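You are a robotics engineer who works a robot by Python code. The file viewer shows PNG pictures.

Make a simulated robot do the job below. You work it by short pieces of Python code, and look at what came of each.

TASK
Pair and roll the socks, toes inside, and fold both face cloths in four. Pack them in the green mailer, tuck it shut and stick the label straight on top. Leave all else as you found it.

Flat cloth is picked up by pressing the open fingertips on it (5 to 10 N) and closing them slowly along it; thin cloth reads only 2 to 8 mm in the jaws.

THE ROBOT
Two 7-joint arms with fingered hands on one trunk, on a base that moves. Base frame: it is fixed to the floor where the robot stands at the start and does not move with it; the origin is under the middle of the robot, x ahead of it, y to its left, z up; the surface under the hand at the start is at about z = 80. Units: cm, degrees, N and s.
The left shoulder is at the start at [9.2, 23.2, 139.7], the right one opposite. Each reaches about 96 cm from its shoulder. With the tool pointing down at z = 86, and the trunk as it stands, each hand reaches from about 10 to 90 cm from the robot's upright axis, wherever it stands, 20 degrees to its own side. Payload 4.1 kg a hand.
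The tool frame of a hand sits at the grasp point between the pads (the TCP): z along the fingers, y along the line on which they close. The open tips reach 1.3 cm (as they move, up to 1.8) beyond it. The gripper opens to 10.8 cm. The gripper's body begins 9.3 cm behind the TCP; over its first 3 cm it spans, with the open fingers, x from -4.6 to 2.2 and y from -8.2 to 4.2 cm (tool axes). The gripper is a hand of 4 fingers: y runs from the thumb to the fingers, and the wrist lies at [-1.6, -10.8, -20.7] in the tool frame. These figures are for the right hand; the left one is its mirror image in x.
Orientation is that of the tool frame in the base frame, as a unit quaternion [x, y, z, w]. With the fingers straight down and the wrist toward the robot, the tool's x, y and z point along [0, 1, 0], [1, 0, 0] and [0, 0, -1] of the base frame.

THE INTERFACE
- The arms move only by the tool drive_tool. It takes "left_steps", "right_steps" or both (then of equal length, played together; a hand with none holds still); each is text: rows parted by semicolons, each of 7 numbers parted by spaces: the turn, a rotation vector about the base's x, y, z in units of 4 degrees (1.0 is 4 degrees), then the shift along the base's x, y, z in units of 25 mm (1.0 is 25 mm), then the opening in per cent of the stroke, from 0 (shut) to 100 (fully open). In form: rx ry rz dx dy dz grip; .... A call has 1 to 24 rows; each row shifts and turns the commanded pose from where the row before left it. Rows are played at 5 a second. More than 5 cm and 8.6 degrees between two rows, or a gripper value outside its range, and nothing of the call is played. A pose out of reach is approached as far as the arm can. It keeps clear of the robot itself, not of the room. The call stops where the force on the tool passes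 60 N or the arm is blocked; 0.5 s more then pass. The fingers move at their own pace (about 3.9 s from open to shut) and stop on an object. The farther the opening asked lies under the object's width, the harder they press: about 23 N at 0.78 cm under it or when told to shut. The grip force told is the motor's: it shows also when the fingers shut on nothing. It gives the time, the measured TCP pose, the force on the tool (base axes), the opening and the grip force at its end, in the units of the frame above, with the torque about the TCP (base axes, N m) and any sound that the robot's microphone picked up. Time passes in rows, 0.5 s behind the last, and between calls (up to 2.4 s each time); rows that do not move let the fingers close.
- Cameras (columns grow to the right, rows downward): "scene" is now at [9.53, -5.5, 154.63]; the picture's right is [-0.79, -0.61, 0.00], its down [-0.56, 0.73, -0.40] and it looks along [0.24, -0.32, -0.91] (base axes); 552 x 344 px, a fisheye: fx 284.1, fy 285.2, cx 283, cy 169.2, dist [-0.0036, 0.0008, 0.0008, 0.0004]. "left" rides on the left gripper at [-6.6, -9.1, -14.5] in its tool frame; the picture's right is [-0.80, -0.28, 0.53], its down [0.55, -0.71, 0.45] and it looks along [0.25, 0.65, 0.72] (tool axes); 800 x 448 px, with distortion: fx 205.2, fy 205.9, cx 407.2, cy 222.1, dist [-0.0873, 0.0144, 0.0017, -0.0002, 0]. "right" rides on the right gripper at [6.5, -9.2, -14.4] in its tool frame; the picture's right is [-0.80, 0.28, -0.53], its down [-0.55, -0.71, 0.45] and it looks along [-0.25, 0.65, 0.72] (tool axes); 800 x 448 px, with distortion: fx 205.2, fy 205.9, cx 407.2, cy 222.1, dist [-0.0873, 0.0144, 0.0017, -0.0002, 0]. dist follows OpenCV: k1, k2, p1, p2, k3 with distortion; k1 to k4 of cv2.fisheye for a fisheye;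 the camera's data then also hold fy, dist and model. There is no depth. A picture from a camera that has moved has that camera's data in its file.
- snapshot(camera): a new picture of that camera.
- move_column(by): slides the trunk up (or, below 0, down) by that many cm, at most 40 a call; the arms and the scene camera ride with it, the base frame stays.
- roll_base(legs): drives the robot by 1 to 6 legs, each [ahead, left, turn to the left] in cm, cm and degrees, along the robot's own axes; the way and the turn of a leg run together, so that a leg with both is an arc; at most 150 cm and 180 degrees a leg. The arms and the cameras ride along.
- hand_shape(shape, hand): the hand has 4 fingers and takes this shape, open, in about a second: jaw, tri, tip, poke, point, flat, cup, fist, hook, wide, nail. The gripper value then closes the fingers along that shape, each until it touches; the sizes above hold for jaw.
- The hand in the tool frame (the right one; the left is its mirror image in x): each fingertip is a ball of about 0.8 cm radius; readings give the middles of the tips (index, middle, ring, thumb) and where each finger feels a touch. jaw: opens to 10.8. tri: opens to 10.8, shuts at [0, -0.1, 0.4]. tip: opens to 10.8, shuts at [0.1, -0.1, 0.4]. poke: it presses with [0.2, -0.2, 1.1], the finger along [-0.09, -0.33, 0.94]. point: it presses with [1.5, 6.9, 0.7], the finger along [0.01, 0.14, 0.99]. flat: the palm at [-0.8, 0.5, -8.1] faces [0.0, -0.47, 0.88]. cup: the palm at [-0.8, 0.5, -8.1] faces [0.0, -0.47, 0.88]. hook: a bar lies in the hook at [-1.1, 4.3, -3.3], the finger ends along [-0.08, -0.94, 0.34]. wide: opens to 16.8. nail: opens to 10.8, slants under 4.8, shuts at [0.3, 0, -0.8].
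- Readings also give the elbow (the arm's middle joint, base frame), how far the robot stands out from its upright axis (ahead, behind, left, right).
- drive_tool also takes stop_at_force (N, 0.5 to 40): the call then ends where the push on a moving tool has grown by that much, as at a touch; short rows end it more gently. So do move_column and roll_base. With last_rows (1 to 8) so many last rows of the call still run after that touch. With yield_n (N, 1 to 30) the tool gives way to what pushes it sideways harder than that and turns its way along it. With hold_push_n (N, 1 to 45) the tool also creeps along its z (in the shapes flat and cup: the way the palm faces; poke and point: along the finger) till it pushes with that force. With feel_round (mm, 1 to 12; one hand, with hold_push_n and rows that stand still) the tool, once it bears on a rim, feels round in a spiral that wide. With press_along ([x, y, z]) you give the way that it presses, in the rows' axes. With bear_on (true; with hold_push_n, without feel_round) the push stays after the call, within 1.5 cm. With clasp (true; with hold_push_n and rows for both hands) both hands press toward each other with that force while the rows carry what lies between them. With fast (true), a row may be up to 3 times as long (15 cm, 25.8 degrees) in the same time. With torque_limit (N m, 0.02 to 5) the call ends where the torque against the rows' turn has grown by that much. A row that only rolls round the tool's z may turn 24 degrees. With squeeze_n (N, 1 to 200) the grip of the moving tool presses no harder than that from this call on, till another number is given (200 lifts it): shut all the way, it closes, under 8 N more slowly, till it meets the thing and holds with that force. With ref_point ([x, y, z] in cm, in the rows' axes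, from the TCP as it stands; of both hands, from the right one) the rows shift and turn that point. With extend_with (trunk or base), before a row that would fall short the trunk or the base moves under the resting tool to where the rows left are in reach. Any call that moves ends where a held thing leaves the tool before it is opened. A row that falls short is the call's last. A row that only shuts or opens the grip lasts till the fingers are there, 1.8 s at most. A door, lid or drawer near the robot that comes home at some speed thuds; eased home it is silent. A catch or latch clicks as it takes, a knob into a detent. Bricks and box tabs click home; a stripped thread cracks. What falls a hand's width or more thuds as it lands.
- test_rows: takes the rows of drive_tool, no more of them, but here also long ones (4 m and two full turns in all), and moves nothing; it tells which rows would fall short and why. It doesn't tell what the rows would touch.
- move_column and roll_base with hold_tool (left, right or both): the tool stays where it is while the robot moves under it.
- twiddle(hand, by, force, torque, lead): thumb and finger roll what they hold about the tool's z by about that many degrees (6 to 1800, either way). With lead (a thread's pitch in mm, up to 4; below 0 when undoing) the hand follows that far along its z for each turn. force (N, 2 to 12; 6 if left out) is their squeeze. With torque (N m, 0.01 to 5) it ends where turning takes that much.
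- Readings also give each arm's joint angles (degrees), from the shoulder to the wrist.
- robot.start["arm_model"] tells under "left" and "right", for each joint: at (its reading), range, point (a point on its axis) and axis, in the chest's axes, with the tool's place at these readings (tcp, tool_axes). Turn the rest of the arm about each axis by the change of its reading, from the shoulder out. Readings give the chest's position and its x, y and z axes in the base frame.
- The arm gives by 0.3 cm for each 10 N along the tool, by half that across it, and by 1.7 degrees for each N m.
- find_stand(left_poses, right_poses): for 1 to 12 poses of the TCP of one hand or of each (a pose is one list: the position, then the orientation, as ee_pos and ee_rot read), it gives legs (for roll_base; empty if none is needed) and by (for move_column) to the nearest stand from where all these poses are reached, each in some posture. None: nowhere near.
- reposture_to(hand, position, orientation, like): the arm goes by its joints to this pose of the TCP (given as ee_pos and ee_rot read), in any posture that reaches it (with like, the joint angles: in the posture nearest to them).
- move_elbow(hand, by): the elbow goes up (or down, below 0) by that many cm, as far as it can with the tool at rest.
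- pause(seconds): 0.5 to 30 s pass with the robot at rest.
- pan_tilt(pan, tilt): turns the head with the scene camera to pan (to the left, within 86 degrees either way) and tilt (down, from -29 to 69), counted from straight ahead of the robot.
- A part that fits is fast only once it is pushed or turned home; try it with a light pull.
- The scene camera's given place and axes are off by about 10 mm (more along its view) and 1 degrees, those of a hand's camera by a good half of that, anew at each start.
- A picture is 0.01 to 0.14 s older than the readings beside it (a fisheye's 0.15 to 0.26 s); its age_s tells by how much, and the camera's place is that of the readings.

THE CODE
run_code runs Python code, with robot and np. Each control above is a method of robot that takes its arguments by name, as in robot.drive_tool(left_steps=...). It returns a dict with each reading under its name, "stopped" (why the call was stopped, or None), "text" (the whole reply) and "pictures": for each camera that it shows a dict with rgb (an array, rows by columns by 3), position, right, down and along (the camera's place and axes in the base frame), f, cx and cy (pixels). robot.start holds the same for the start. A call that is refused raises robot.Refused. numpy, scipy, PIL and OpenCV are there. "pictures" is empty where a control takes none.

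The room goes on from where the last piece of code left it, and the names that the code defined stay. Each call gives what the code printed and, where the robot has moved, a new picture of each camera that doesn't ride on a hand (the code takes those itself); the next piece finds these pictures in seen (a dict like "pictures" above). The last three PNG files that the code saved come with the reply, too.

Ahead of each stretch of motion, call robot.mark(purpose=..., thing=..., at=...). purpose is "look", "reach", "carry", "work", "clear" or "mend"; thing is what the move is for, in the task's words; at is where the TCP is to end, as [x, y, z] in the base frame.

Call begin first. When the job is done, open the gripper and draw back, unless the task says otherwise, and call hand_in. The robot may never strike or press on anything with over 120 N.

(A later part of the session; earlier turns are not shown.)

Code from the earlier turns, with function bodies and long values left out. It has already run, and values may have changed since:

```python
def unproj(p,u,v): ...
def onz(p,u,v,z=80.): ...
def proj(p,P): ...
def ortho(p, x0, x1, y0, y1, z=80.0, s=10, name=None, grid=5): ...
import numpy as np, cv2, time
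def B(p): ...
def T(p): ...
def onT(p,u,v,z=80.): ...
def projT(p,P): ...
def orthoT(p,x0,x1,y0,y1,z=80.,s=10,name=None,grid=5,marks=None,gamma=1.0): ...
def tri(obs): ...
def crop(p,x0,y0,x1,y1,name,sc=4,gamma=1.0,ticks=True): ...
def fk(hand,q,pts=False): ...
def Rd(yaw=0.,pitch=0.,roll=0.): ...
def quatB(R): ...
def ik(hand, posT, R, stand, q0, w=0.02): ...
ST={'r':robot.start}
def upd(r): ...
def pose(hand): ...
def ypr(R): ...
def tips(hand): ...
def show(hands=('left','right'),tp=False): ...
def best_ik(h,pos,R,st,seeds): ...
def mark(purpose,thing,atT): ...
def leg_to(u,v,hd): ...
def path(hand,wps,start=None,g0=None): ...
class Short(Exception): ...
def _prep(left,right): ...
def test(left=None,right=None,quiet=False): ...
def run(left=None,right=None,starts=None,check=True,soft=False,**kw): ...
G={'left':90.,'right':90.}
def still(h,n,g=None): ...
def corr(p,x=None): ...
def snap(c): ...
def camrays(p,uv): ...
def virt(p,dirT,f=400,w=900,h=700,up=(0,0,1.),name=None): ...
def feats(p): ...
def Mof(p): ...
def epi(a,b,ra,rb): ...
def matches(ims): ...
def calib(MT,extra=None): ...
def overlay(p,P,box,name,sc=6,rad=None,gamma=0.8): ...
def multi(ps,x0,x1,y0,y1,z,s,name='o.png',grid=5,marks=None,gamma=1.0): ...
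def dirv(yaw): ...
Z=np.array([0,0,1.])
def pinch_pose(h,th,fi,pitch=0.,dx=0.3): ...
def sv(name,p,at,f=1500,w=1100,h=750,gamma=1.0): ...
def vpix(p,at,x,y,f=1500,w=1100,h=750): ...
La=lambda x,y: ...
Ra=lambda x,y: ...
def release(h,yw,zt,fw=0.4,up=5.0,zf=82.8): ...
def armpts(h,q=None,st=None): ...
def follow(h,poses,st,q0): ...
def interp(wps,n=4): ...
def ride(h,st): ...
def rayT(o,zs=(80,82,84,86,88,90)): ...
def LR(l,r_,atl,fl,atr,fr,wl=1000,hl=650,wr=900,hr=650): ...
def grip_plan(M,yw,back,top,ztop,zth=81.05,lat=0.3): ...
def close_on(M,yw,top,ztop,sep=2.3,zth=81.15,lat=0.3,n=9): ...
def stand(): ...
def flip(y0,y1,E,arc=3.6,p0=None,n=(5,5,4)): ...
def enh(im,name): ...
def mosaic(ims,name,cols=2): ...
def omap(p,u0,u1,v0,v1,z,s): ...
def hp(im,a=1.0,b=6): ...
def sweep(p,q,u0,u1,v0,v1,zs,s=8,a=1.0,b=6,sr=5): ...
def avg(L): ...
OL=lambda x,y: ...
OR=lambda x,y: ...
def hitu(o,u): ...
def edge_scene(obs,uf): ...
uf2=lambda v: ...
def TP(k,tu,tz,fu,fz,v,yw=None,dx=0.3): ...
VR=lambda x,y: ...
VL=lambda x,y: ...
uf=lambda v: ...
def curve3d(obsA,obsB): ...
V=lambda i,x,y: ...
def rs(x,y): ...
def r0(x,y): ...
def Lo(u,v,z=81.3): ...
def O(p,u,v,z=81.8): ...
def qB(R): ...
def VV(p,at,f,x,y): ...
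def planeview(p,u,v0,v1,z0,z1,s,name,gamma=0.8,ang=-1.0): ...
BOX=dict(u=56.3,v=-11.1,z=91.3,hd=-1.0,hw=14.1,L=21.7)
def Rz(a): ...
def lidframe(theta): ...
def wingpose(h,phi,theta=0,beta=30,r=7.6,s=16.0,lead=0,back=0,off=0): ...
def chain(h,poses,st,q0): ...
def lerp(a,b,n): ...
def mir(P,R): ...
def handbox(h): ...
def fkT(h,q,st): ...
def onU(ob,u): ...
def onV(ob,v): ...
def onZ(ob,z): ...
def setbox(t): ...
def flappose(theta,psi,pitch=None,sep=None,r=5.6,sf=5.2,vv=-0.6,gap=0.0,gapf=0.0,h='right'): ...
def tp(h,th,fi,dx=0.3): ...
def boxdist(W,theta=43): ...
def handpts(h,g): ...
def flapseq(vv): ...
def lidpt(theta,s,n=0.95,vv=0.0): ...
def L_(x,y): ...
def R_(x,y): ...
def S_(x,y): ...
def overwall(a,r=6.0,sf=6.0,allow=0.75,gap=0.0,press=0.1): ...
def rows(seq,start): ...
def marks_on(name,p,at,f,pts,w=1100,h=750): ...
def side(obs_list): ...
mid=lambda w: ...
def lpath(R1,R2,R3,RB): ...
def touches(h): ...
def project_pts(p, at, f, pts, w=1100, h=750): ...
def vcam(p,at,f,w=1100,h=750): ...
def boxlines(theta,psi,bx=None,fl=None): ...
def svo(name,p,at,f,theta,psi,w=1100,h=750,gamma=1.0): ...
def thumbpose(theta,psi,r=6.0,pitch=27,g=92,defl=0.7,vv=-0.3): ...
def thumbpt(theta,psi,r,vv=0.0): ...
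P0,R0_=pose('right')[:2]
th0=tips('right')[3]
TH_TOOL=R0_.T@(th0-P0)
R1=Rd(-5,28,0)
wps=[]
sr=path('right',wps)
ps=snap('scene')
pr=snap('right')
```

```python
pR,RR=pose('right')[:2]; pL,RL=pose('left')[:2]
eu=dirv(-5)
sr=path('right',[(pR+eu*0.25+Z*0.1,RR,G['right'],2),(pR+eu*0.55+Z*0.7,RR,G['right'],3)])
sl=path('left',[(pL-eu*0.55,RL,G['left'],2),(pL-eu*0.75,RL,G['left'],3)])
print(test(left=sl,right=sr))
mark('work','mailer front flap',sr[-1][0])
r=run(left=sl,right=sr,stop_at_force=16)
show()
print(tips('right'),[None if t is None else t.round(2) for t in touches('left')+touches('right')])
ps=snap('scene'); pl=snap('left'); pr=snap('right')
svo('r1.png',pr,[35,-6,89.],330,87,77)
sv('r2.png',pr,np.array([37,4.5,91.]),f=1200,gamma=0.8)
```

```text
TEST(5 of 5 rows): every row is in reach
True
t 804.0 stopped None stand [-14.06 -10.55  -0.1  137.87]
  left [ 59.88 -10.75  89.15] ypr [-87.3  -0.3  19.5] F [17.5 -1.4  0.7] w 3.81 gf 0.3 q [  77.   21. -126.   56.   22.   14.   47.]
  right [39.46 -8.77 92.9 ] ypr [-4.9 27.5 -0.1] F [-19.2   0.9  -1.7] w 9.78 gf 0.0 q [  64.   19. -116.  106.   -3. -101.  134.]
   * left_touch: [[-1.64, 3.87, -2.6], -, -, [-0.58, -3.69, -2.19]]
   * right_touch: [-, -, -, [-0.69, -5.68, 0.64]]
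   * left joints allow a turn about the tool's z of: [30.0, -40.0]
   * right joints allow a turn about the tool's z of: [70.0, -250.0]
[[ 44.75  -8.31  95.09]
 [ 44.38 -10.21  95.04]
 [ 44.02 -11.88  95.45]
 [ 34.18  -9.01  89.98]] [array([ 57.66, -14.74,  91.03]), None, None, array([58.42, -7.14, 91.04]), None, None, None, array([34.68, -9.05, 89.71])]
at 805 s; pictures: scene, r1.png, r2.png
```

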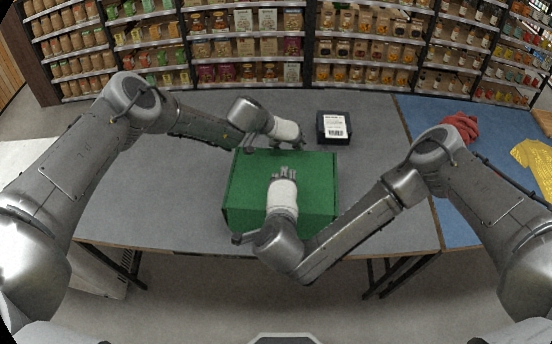

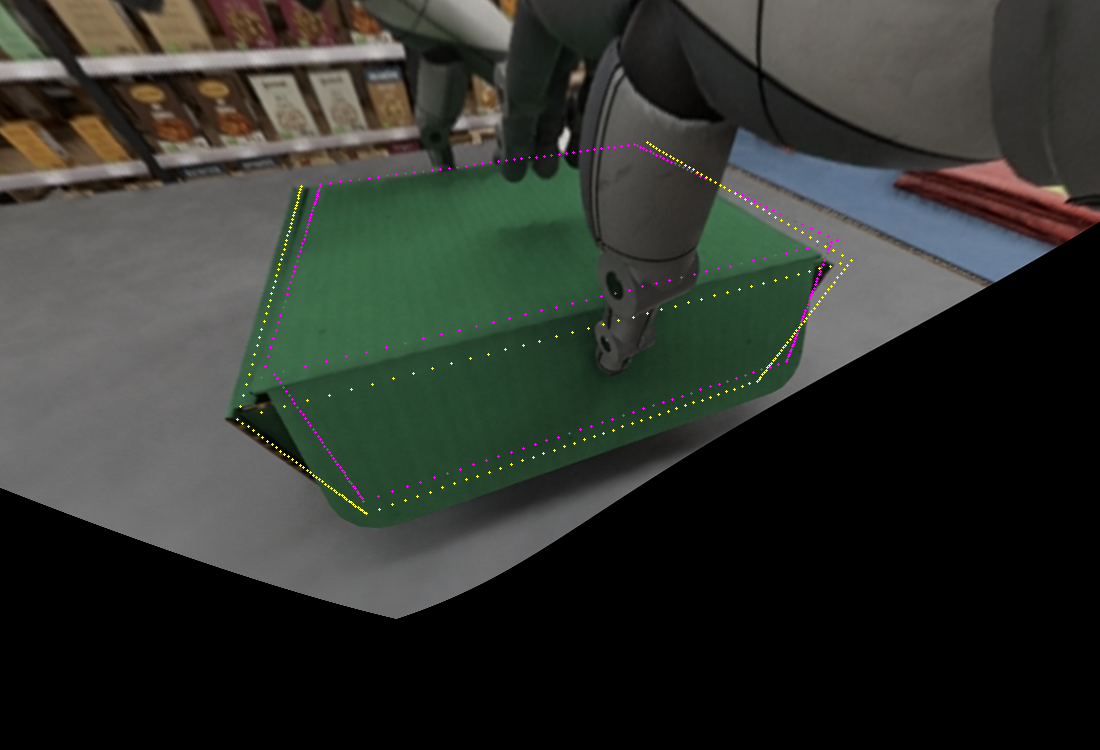

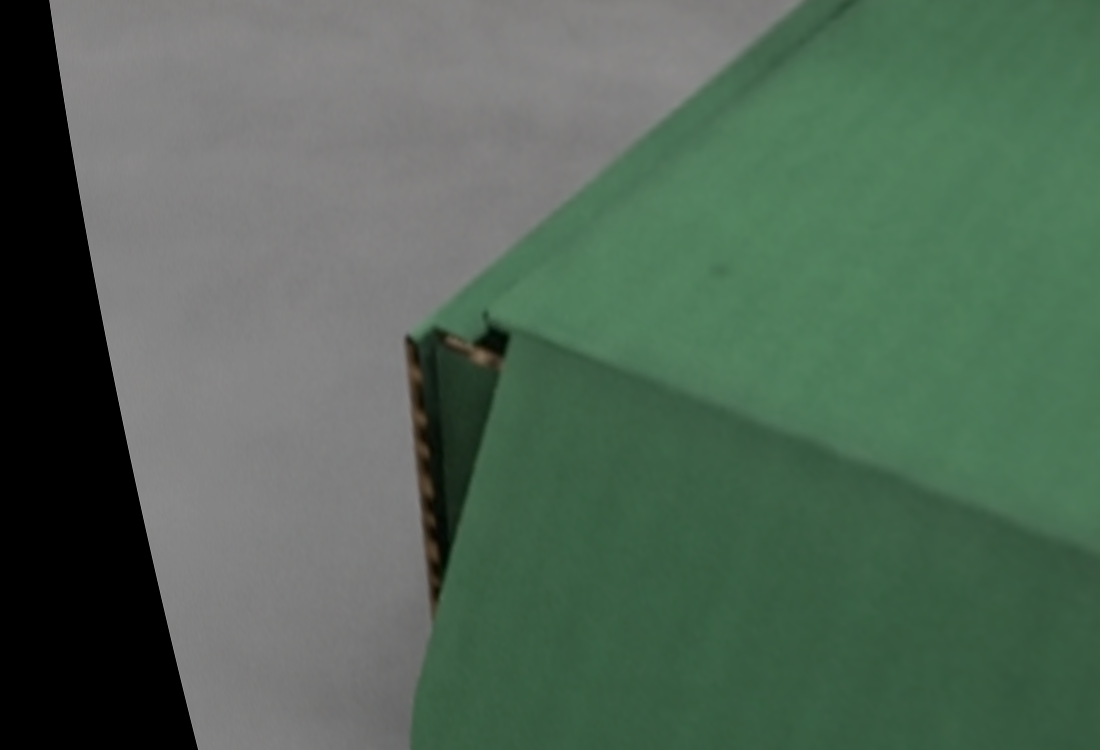

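```python
pr=avg([snap('right') for _ in range(6)]); ps=avg([snap('scene') for _ in range(6)])
BOX.update(u=57.8,v=-11.05,hd=-5.5)
svo('r1.png',pr,[35,2,88.5],620,88.5,68,gamma=0.8)
svo('r2.png',pr,[33,-19,88.5],1000,88.5,68,gamma=0.8)
svo('s1.png',ps,[42,-9,90.],1800,88.5,68,gamma=0.8)
```

```text
at 805 s; pictures: r1.png, r2.png, s1.png
```

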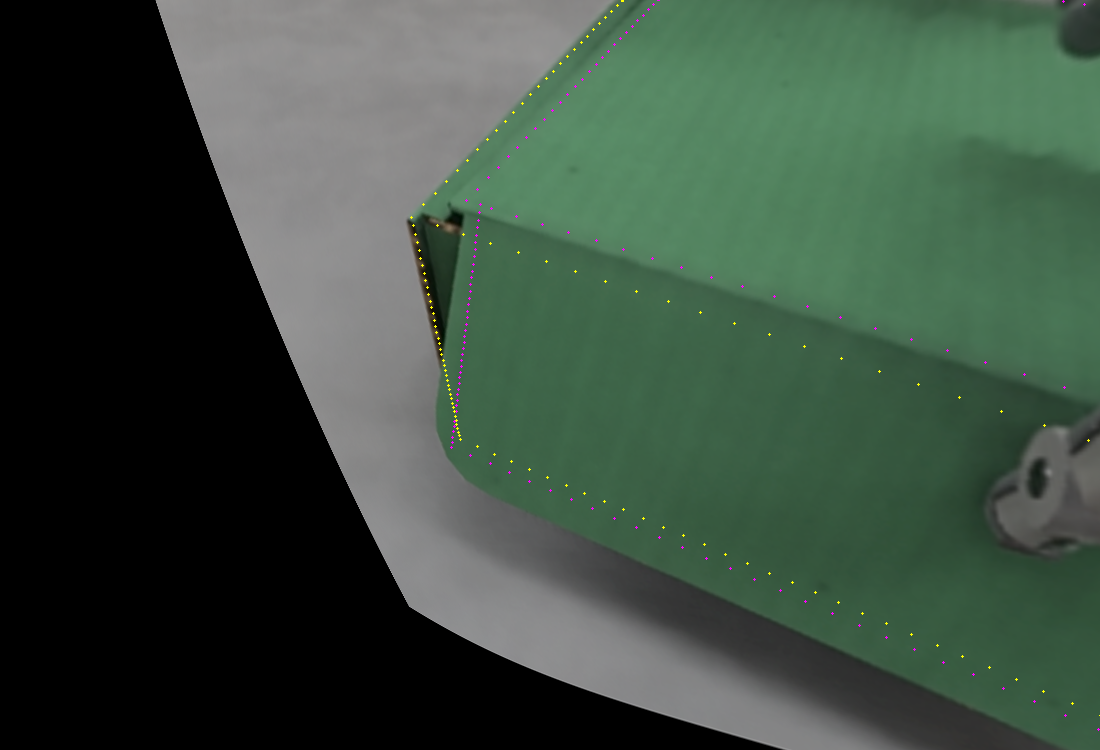

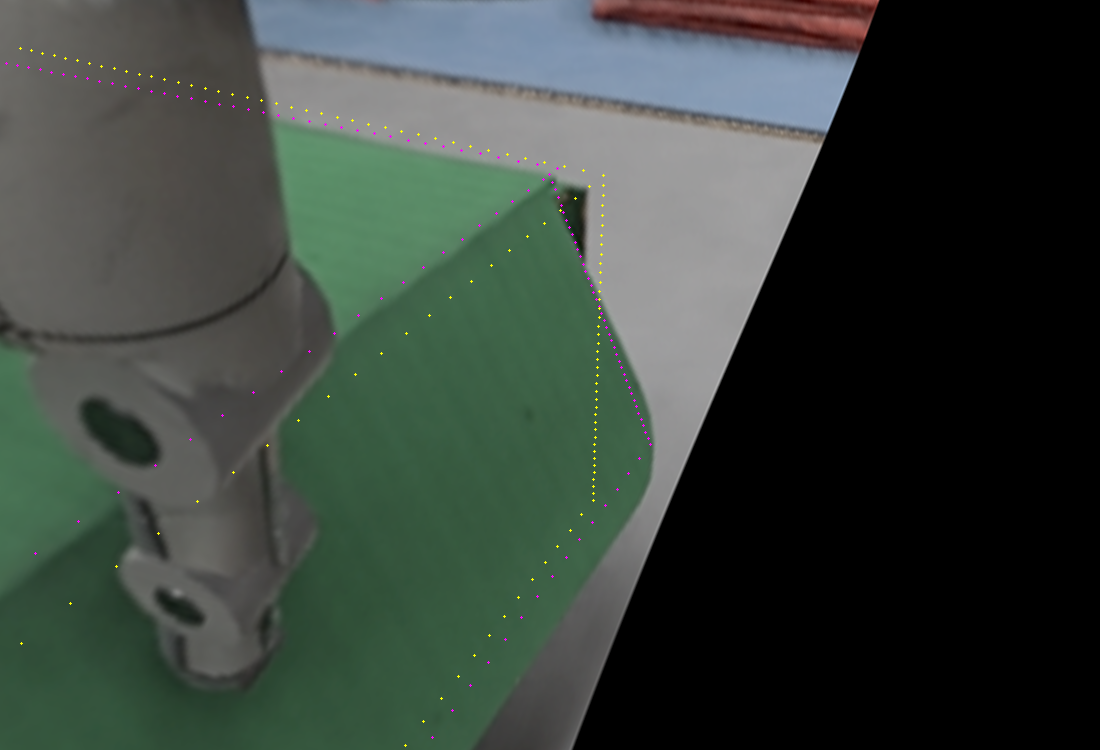

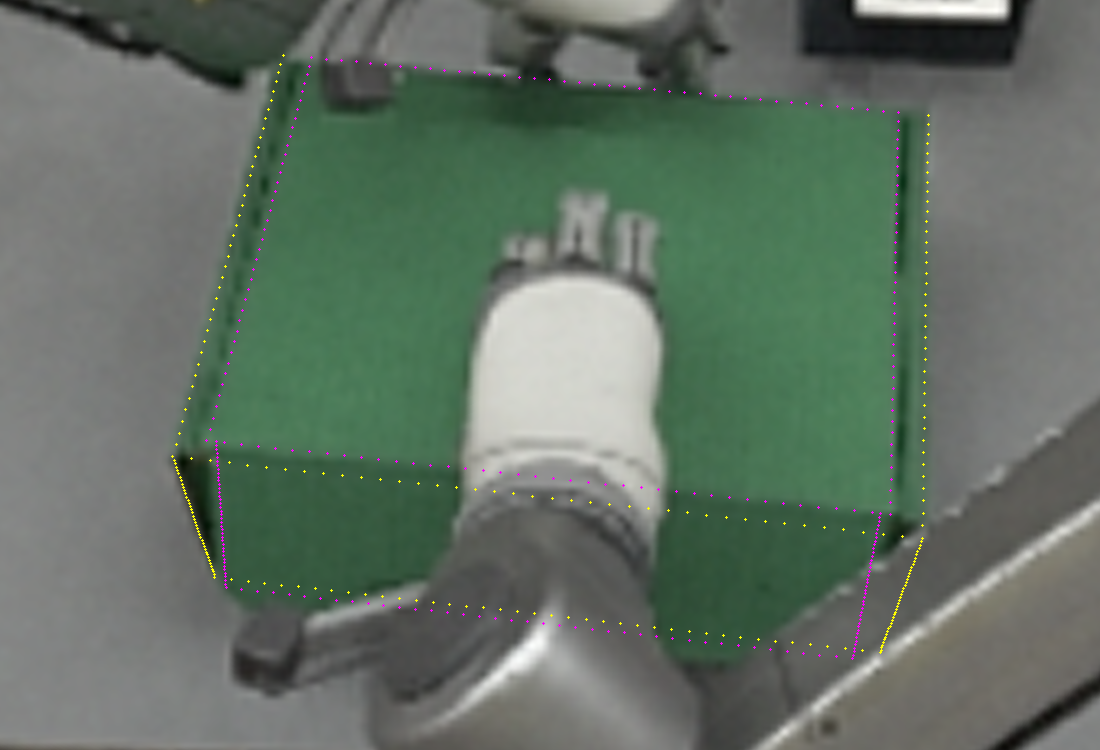

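```python
FL_=8.3
def thumb_at(th,pitch,g=100,yaw=None):
    R=Rd(BOX['hd'] if yaw is None else yaw,pitch,0); w=0.054*g+0.72
    return np.array(th,float)-R@np.array([-0.68,-w,0.22]),R,g
H,es,nl,ev=lidframe(90)
def SZ(s,z,vv=0.0):
    H,es,nl,ev=lidframe(90); q=H+es*s+ev*vv; q[2]=z; return q
print('thumb s',(tips('right')[3]-H)@es,(tips('right')[3]-H)@ev)
wps=[]
for s,z,pt,g,n_ in [(26.0,90.1,23,94,3),(28.5,89.8,19,100,3),(30.5,89.4,18,100,2),(31.7,89.3,18.5,100,2)]:
    P,R,g=thumb_at(SZ(s,z),pt,g); wps.append((P,R,g,n_)); print(P.round(2),(P+R@np.array([0.9,0.054*g+0.72,0.4])).round(2))
sr=path('right',wps)
print(test(right=sr))
mark('mend','mailer front flap',wps[-1][0])
r=run(right=sr)
show()
print(tips('right'),[None if t is None else t.round(2) for t in touches('left')+touches('right')])
ps=snap('scene'); pl=snap('left'); pr=snap('right')
svo('r1.png',pr,[32,-6,89.],330,89.5,12)
svo('s1.png',ps,[42,-9,90.],1500,89.5,12)
```

```text
thumb s 23.705778062124505 -0.23470452181371
[37.21 -8.38 92.57] [42.76 -8.01 94.46]
[35.19 -8.19 92.  ] [41.16 -7.86 93.61]
[33.23 -8.   91.5 ] [39.23 -7.68 93.01]
[32.02 -7.88 91.45] [38.01 -7.56 93.01]
TEST(10 of 10 rows): every row is in reach
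True
t 807.2 stopped None stand [-14.1  -10.54  -0.1  137.82]
  left [ 59.28 -10.9   89.05] ypr [-87.6  -0.3  19.5] F [ 2.8 -0.1  2.9] w 3.81 gf 0.8 q [  77.   22. -125.   57.   21.   13.   47.]
  right [32.73 -8.06 91.59] ypr [-5.5 19.8  0.1] F [-1.  -0.2 -1.2] w 10.42 gf 0.0 q [  60.   18. -115.  112.    1. -106.  134.]
   * left_touch: [[-1.8, 3.82, -2.67], -, -, [-0.74, -3.77, -2.32]]
   * right joints allow a turn about the tool's z of: [20.0, -250.0]
[[ 38.77  -7.74  93.49]
 [ 38.6   -9.69  93.25]
 [ 38.28 -11.42  93.67]
 [ 26.97  -8.17  89.4 ]] [array([ 56.86, -14.84,  90.95]), None, None, array([57.65, -7.21, 91.01])]
at 807 s; pictures: scene, r1.png, s1.png
```

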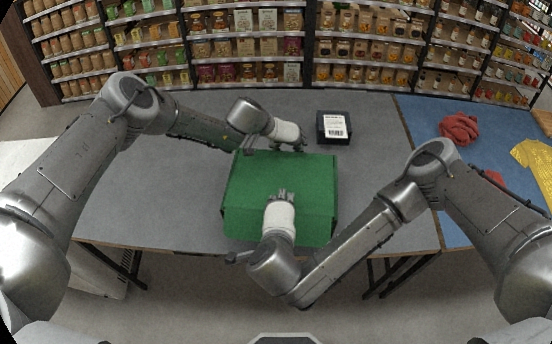

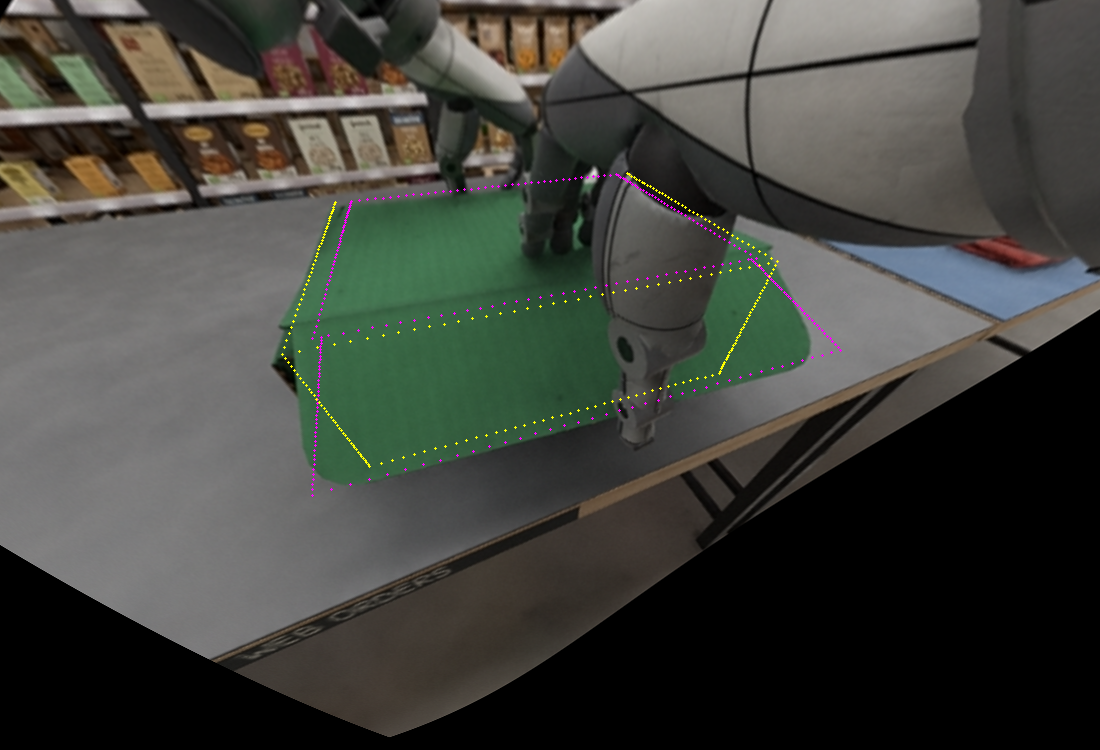

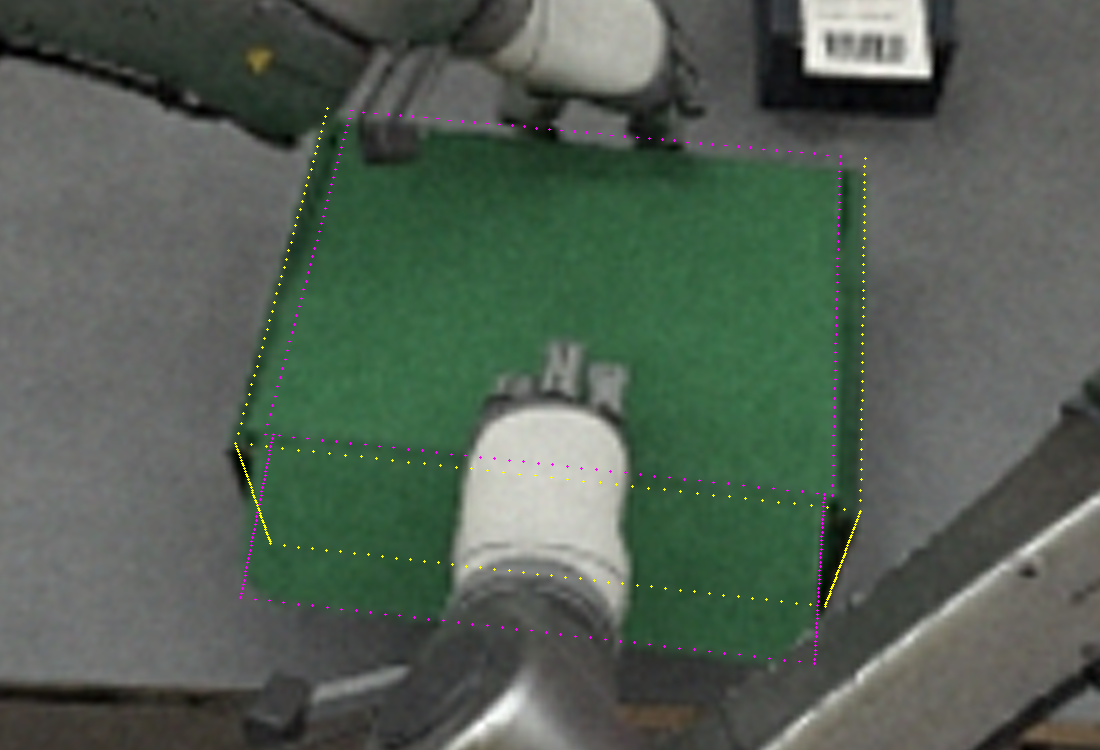

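```python
BOX.update(u=57.05,v=-10.95,hd=-5.7)
pr=avg([snap('right') for _ in range(5)]); ps=avg([snap('scene') for _ in range(5)])
svo('r1.png',pr,[31,-6,89.5],420,86.3,29,gamma=0.8)
svo('s1.png',ps,[42,-9,90.],1700,86.3,29,gamma=0.8)
H,es,nl,ev=lidframe(90); th=tips('right')[3]; print('thumb',(th-H)@es,(th-H)@ev,th[2])
def tippt(theta,psi):
    H,es,nl,ev=lidframe(theta); a=np.radians(psi); q=H+es*BOX['L']+(es*np.cos(a)-nl*np.sin(a))*FL_
    return (q-H)@lidframe(90)[1],q[2]
print(tippt(86.3,29))
```

```text
thumb 30.208853213252286 -0.2236409794078934 89.39637183148162
(np.float64(29.507924545086006), np.float64(89.07586713086404))
at 807 s; pictures: r1.png, s1.png
```

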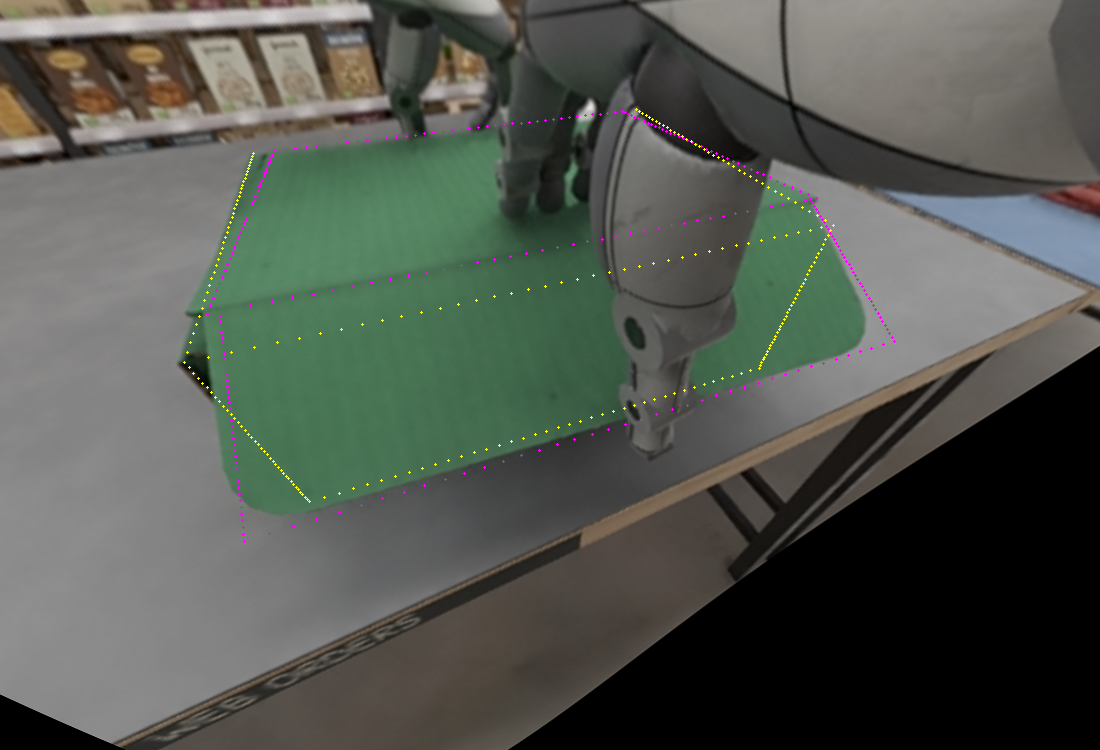

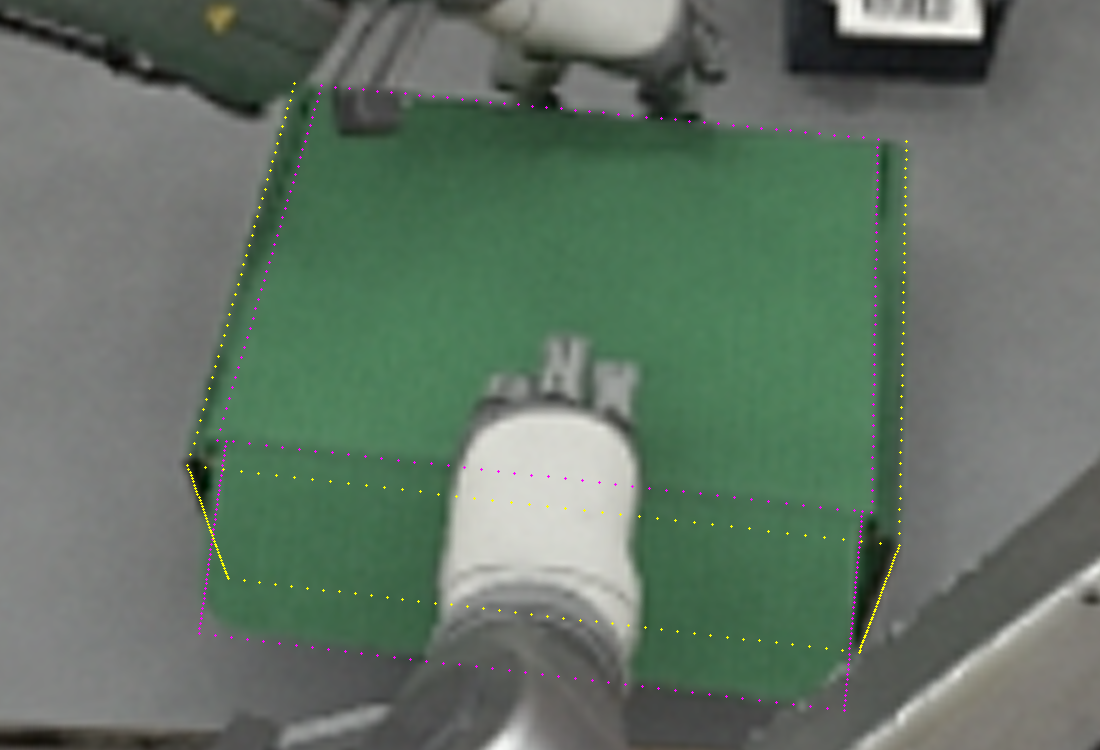

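```python
FL_=8.15
def toggle(s,z):
    L=BOX['L']; dz=z-BOX['z']; rho=np.hypot(s,dz)
    psi=np.degrees(np.arccos(np.clip((rho**2-L*L-FL_**2)/(2*L*FL_),-1,1)))
    al=np.degrees(np.arctan2(dz,s)+np.arcsin(FL_*np.sin(np.radians(psi))/rho))
    return 90-al,psi
def scoop(s,z,e=1.2,clr=0.3,g=97,back=0.0):
    theta,psi=toggle(s,z); H,es,nl,ev=lidframe(theta)
    for pitch in np.arange(5,50,0.25):
        t=np.radians(pitch-8)
        bs=s+back+0.85*np.cos(t)-e*np.sin(t); bz=z-0.85*np.sin(t)-e*np.cos(t)
        P,R,g=thumb_at(SZ(bs,bz,-0.2),pitch,g)
        fi=P+R@np.array([-1.0,0.054*g+0.72,0.45])
        if (fi-H)@nl-0.95>=clr: break
    return P,R,g,dict(theta=round(theta,1),psi=round(psi,1),pitch=pitch,ball=(round(bs,2),round(bz,2)),fs=round((fi-H)@es,1))
KP=[(29.4,89.5),(28.9,89.8),(28.2,90.25),(26.5,91.3),(24.3,92.6),(22.5,93.4),(21.2,93.6)]
for k in KP: o=scoop(*k); print(k,o[0].round(2),o[3])
o0=scoop(29.4,89.5,back=0.35,clr=0.0)
wps=[(o0[0],o0[1],97,3)]+[scoop(*k)[:3]+(2,) for k in KP[1:]]
sr=path('right',wps); print(test(right=sr))
res=chain('right',[(a,b) for a,b,c in sr],stand(),np.array(ST['r']['right_joint angles']))
for r_ in res[::2]: print(r_[0].round(0),round(r_[1],2))
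```

```text
(29.4, 89.5) [32.51 -8.02 91.3 ] {'theta': np.float64(85.6), 'psi': np.float64(28.9), 'pitch': np.float64(30.75), 'ball': (np.float64(29.72), np.float64(88.06)), 'fs': np.float64(19.5)}
(28.9, 89.8) [32.89 -8.06 91.88] {'theta': np.float64(82.9), 'psi': np.float64(37.7), 'pitch': np.float64(34.25), 'ball': (np.float64(29.13), np.float64(88.35)), 'fs': np.float64(19.5)}
(28.2, 90.25) [33.45 -8.11 92.61] {'theta': np.float64(79.7), 'psi': np.float64(47.3), 'pitch': np.float64(37.75), 'ball': (np.float64(28.34), np.float64(88.79)), 'fs': np.float64(19.3)}
(26.5, 91.3) [34.93 -8.26 94.02] {'theta': np.float64(73.5), 'psi': np.float64(65.4), 'pitch': np.float64(42.5), 'ball': (np.float64(26.52), np.float64(89.83)), 'fs': np.float64(18.7)}
(24.3, 92.6) [37.12 -8.48 95.32] {'theta': np.float64(67.3), 'psi': np.float64(83.6), 'pitch': np.float64(42.5), 'ball': (np.float64(24.32), np.float64(91.13)), 'fs': np.float64(17.2)}
(22.5, 93.4) [39.08 -8.67 95.83] {'theta': np.float64(63.4), 'psi': np.float64(96.6), 'pitch': np.float64(38.75), 'ball': (np.float64(22.62), np.float64(91.93)), 'fs': np.float64(15.4)}
(21.2, 93.6) [40.53 -8.82 95.72] {'theta': np.float64(62.0), 'psi': np.float64(105.7), 'pitch': np.float64(34.75), 'ball': (np.float64(21.42), np.float64(92.15)), 'fs': np.float64(13.7)}
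TEST(15 of 15 rows): every row is in reach
True
[  60.   16. -117.  110.   -1. -107.  135.] 0.0
[  59.   14. -121.  107.   -6. -112.  136.] 0.0
[  54.   15. -118.  104.  -15. -113.  131.] 0.0
[  51.   15. -115.  102.  -21. -113.  126.] 0.0
[  50.   15. -113.  100.  -26. -113.  124.] 0.0
[  52.   17. -112.  100.  -25. -111.  123.] 0.0
[  54.   19. -109.  102.  -21. -107.  122.] 0.0
[  55.   20. -107.  103.  -17. -103.  121.] 0.0
at 807 s; pictures: scene
```

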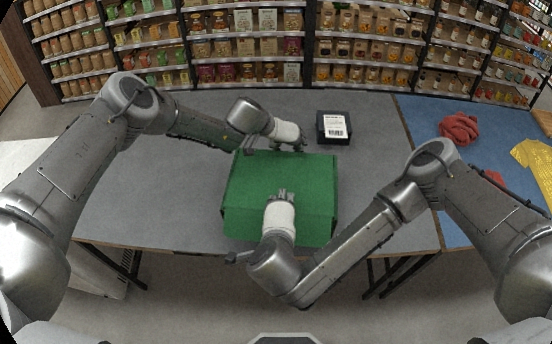

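```python
wps=[(o0[0],o0[1],97,3)]+[scoop(*k)[:3]+(2,) for k in KP[1:4]]
sr=path('right',wps)
mark('work','mailer front flap',wps[-1][0])
r=run(right=sr,stop_at_force=18)
show()
print(tips('right'),[None if t is None else t.round(2) for t in touches('left')+touches('right')])
ps=snap('scene'); pl=snap('left'); pr=snap('right')
svo('r1.png',pr,[34,-6,93.],380,73.5,65)
svo('s1.png',ps,[42,-9,92.],1500,73.5,65)
```

```text
t 809.9 stopped None stand [-14.15 -10.55  -0.1  137.83]
  left [ 59.29 -10.89  89.04] ypr [-87.6  -0.3  19.5] F [1.7 0.3 1.8] w 3.71 gf 1.1 q [  77.   22. -125.   57.   21.   13.   47.]
  right [34.87 -8.29 93.98] ypr [-6.1 42.3  0. ] F [-4.8 -0.1 -0.9] w 10.21 gf 0.1 q [  53.   14. -117.  101.  -22. -116.  128.]
   * left_touch: [[-1.77, 3.84, -2.59], -, -, [-0.73, -3.75, -2.23]]
   * right_touch: [-, -, -, [0.07, -3.79, -4.94]]
   * right joints allow a turn about the tool's z of: [60.0, -170.0]
[[ 39.65  -7.9   97.72]
 [ 39.45  -9.77  97.66]
 [ 39.01 -11.53  98.07]
 [ 30.56  -8.54  89.84]] [array([ 56.92, -14.84,  90.87]), None, None, array([57.69, -7.21, 90.92]), None, None, None, array([28.79, -7.57, 95.09])]
at 810 s; pictures: scene, r1.png, s1.png
```

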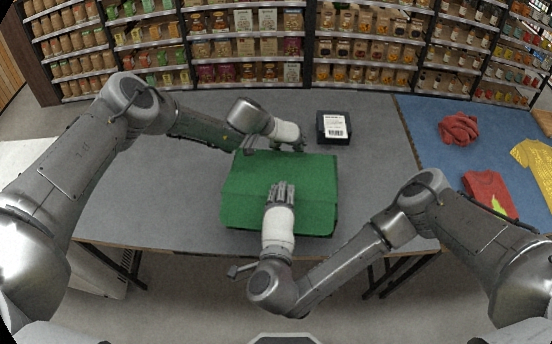

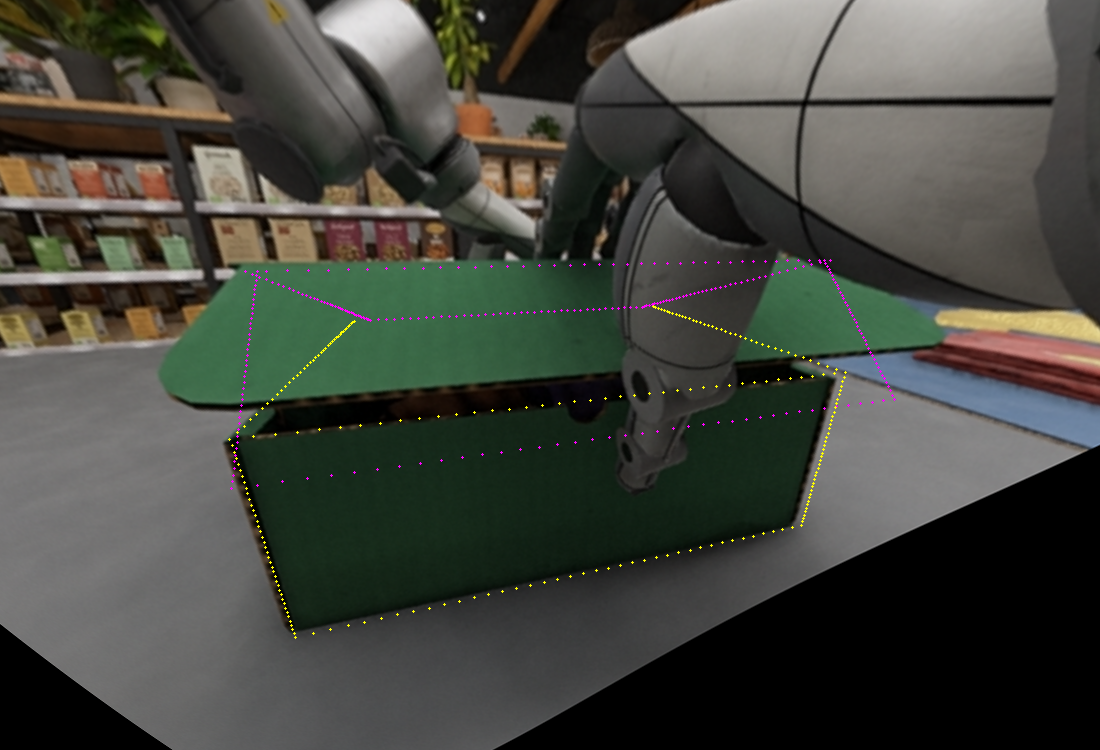

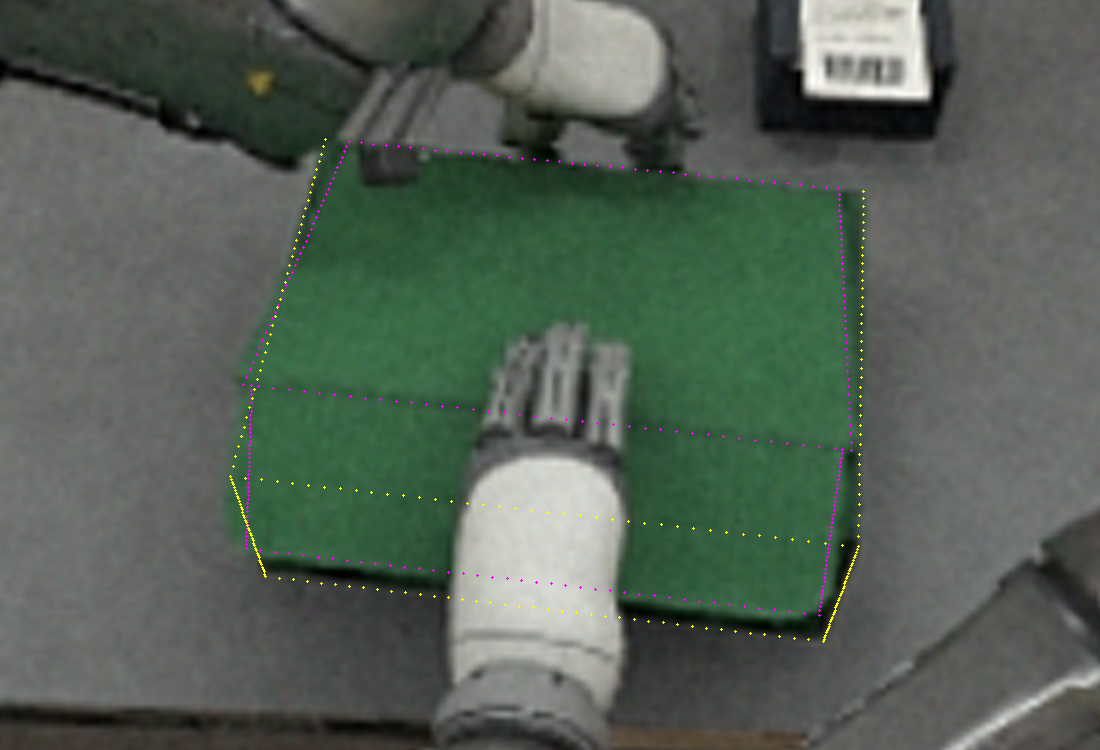

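```python
mark('mend','mailer front flap',pose('right')[0])
r=upd(robot.hand_shape(shape='wide',hand='right')); G['right']=100
show()
print(ST['r']['right_fingertips'])
print(tips('right'),[None if t is None else t.round(2) for t in touches('left')+touches('right')])
ps=snap('scene'); pl=snap('left'); pr=snap('right')
svo('r1.png',pr,[34,-6,93.],380,72,28)
svo('s1.png',ps,[42,-9,92.],1500,72,28)
```

```text
t 811.0 stopped None stand [-14.11 -10.55  -0.1  137.83]
  left [ 59.3  -10.92  89.03] ypr [-87.6  -0.3  19.5] F [1.3 0.  2. ] w 3.82 gf 0.0 q [  77.   22. -125.   57.   21.   13.   47.]
  right [34.93 -8.28 93.96] ypr [-6.1 42.3  0. ] F [-2.5 -0.  -0.9] w 16.45 gf 0.1 q [  53.   14. -117.  101.  -22. -116.  128.]
   * left_touch: [[-1.79, 3.77, -2.75], -, -, [-0.78, -3.84, -2.32]]
[[0.88, 9.09, -1.88], [-0.9, 9.08, -1.82], [-2.83, 9.0, -2.12], [-1.0, -8.93, -1.6]]
[[ 40.46  -7.98 101.47]
 [ 40.3   -9.75 101.41]
 [ 39.84 -11.65 101.58]
 [ 27.19  -8.46  89.14]] [array([ 56.86, -14.8 ,  91.01]), None, None, array([57.62, -7.15, 90.97])]
at 811 s; pictures: scene, r1.png, s1.png
```

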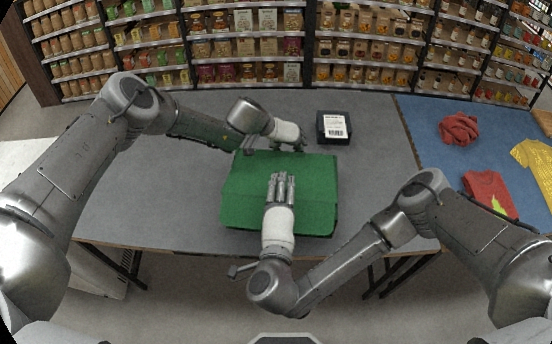

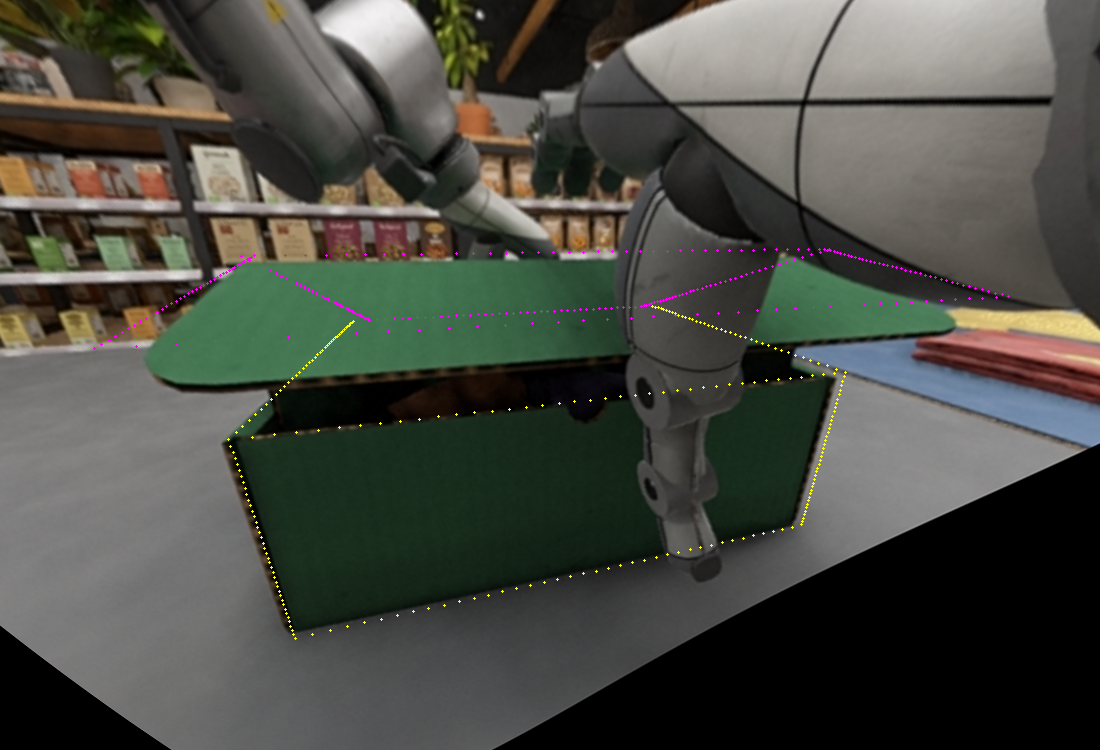

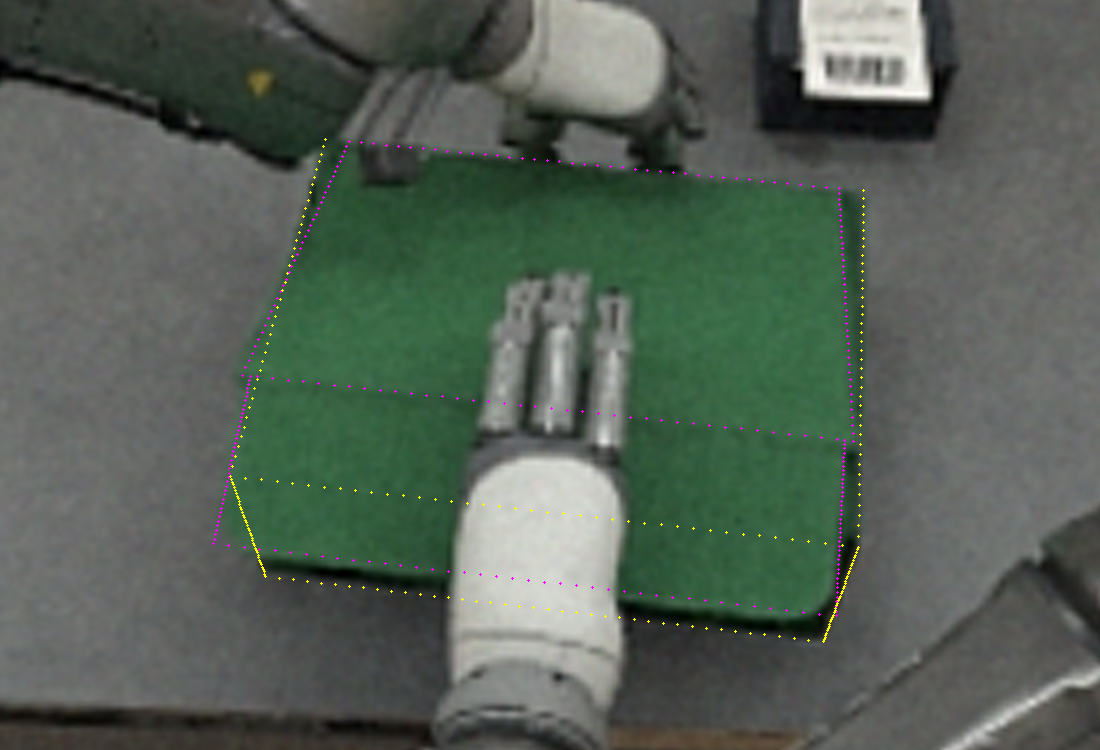

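```python
pr=avg([snap('right') for _ in range(5)])
P,R=pose('right')[:2]; C=np.array(T(np.array(pr['position'])))
def ray_tool(x,y,at,f):
    d=onZ(vpix(pr,np.array(at),x,y,f),C[2]-5)-C
    if d@(np.array(at)-C)<0: d=-d
    return R.T@(C-P),R.T@d
for nm,x,y,xs in [('mid',644,392,(0.0,0.3,0.6)),('dist',650,487,(-0.4,-0.1,0.2)),('tip',703,563,(-1.0,-0.8))]:
    c,d=ray_tool(x,y,[34,-6,93.],380)
    print(nm,[np.round(c+d*(xx-c[0])/d[0],2) for xx in xs])
for th_,ps_ in [(73.3,33),(73.3,35)]: print(tippt(th_,ps_))
svo('r1.png',pr,[31,-7,93.],420,73.3,34,gamma=0.8)
svo('s1.png',ps,[42,-9,92.],1500,73.3,34)
```

```text
mid [array([ 0.  , -4.26, -3.62]), array([ 0.3 , -4.49, -4.17]), array([ 0.6 , -4.72, -4.71])]
dist [array([-0.4 , -7.  , -1.15]), array([-0.1 , -7.08, -1.78]), array([ 0.2 , -7.17, -2.4 ])]
tip [array([-1.  , -9.68, -2.03]), array([-0.8 , -9.65, -2.39])]
(np.float64(28.94239914093697), np.float64(95.24886578498175))
(np.float64(28.857803654120715), np.float64(94.97726094655181))
at 811 s; pictures: r1.png, s1.png
```

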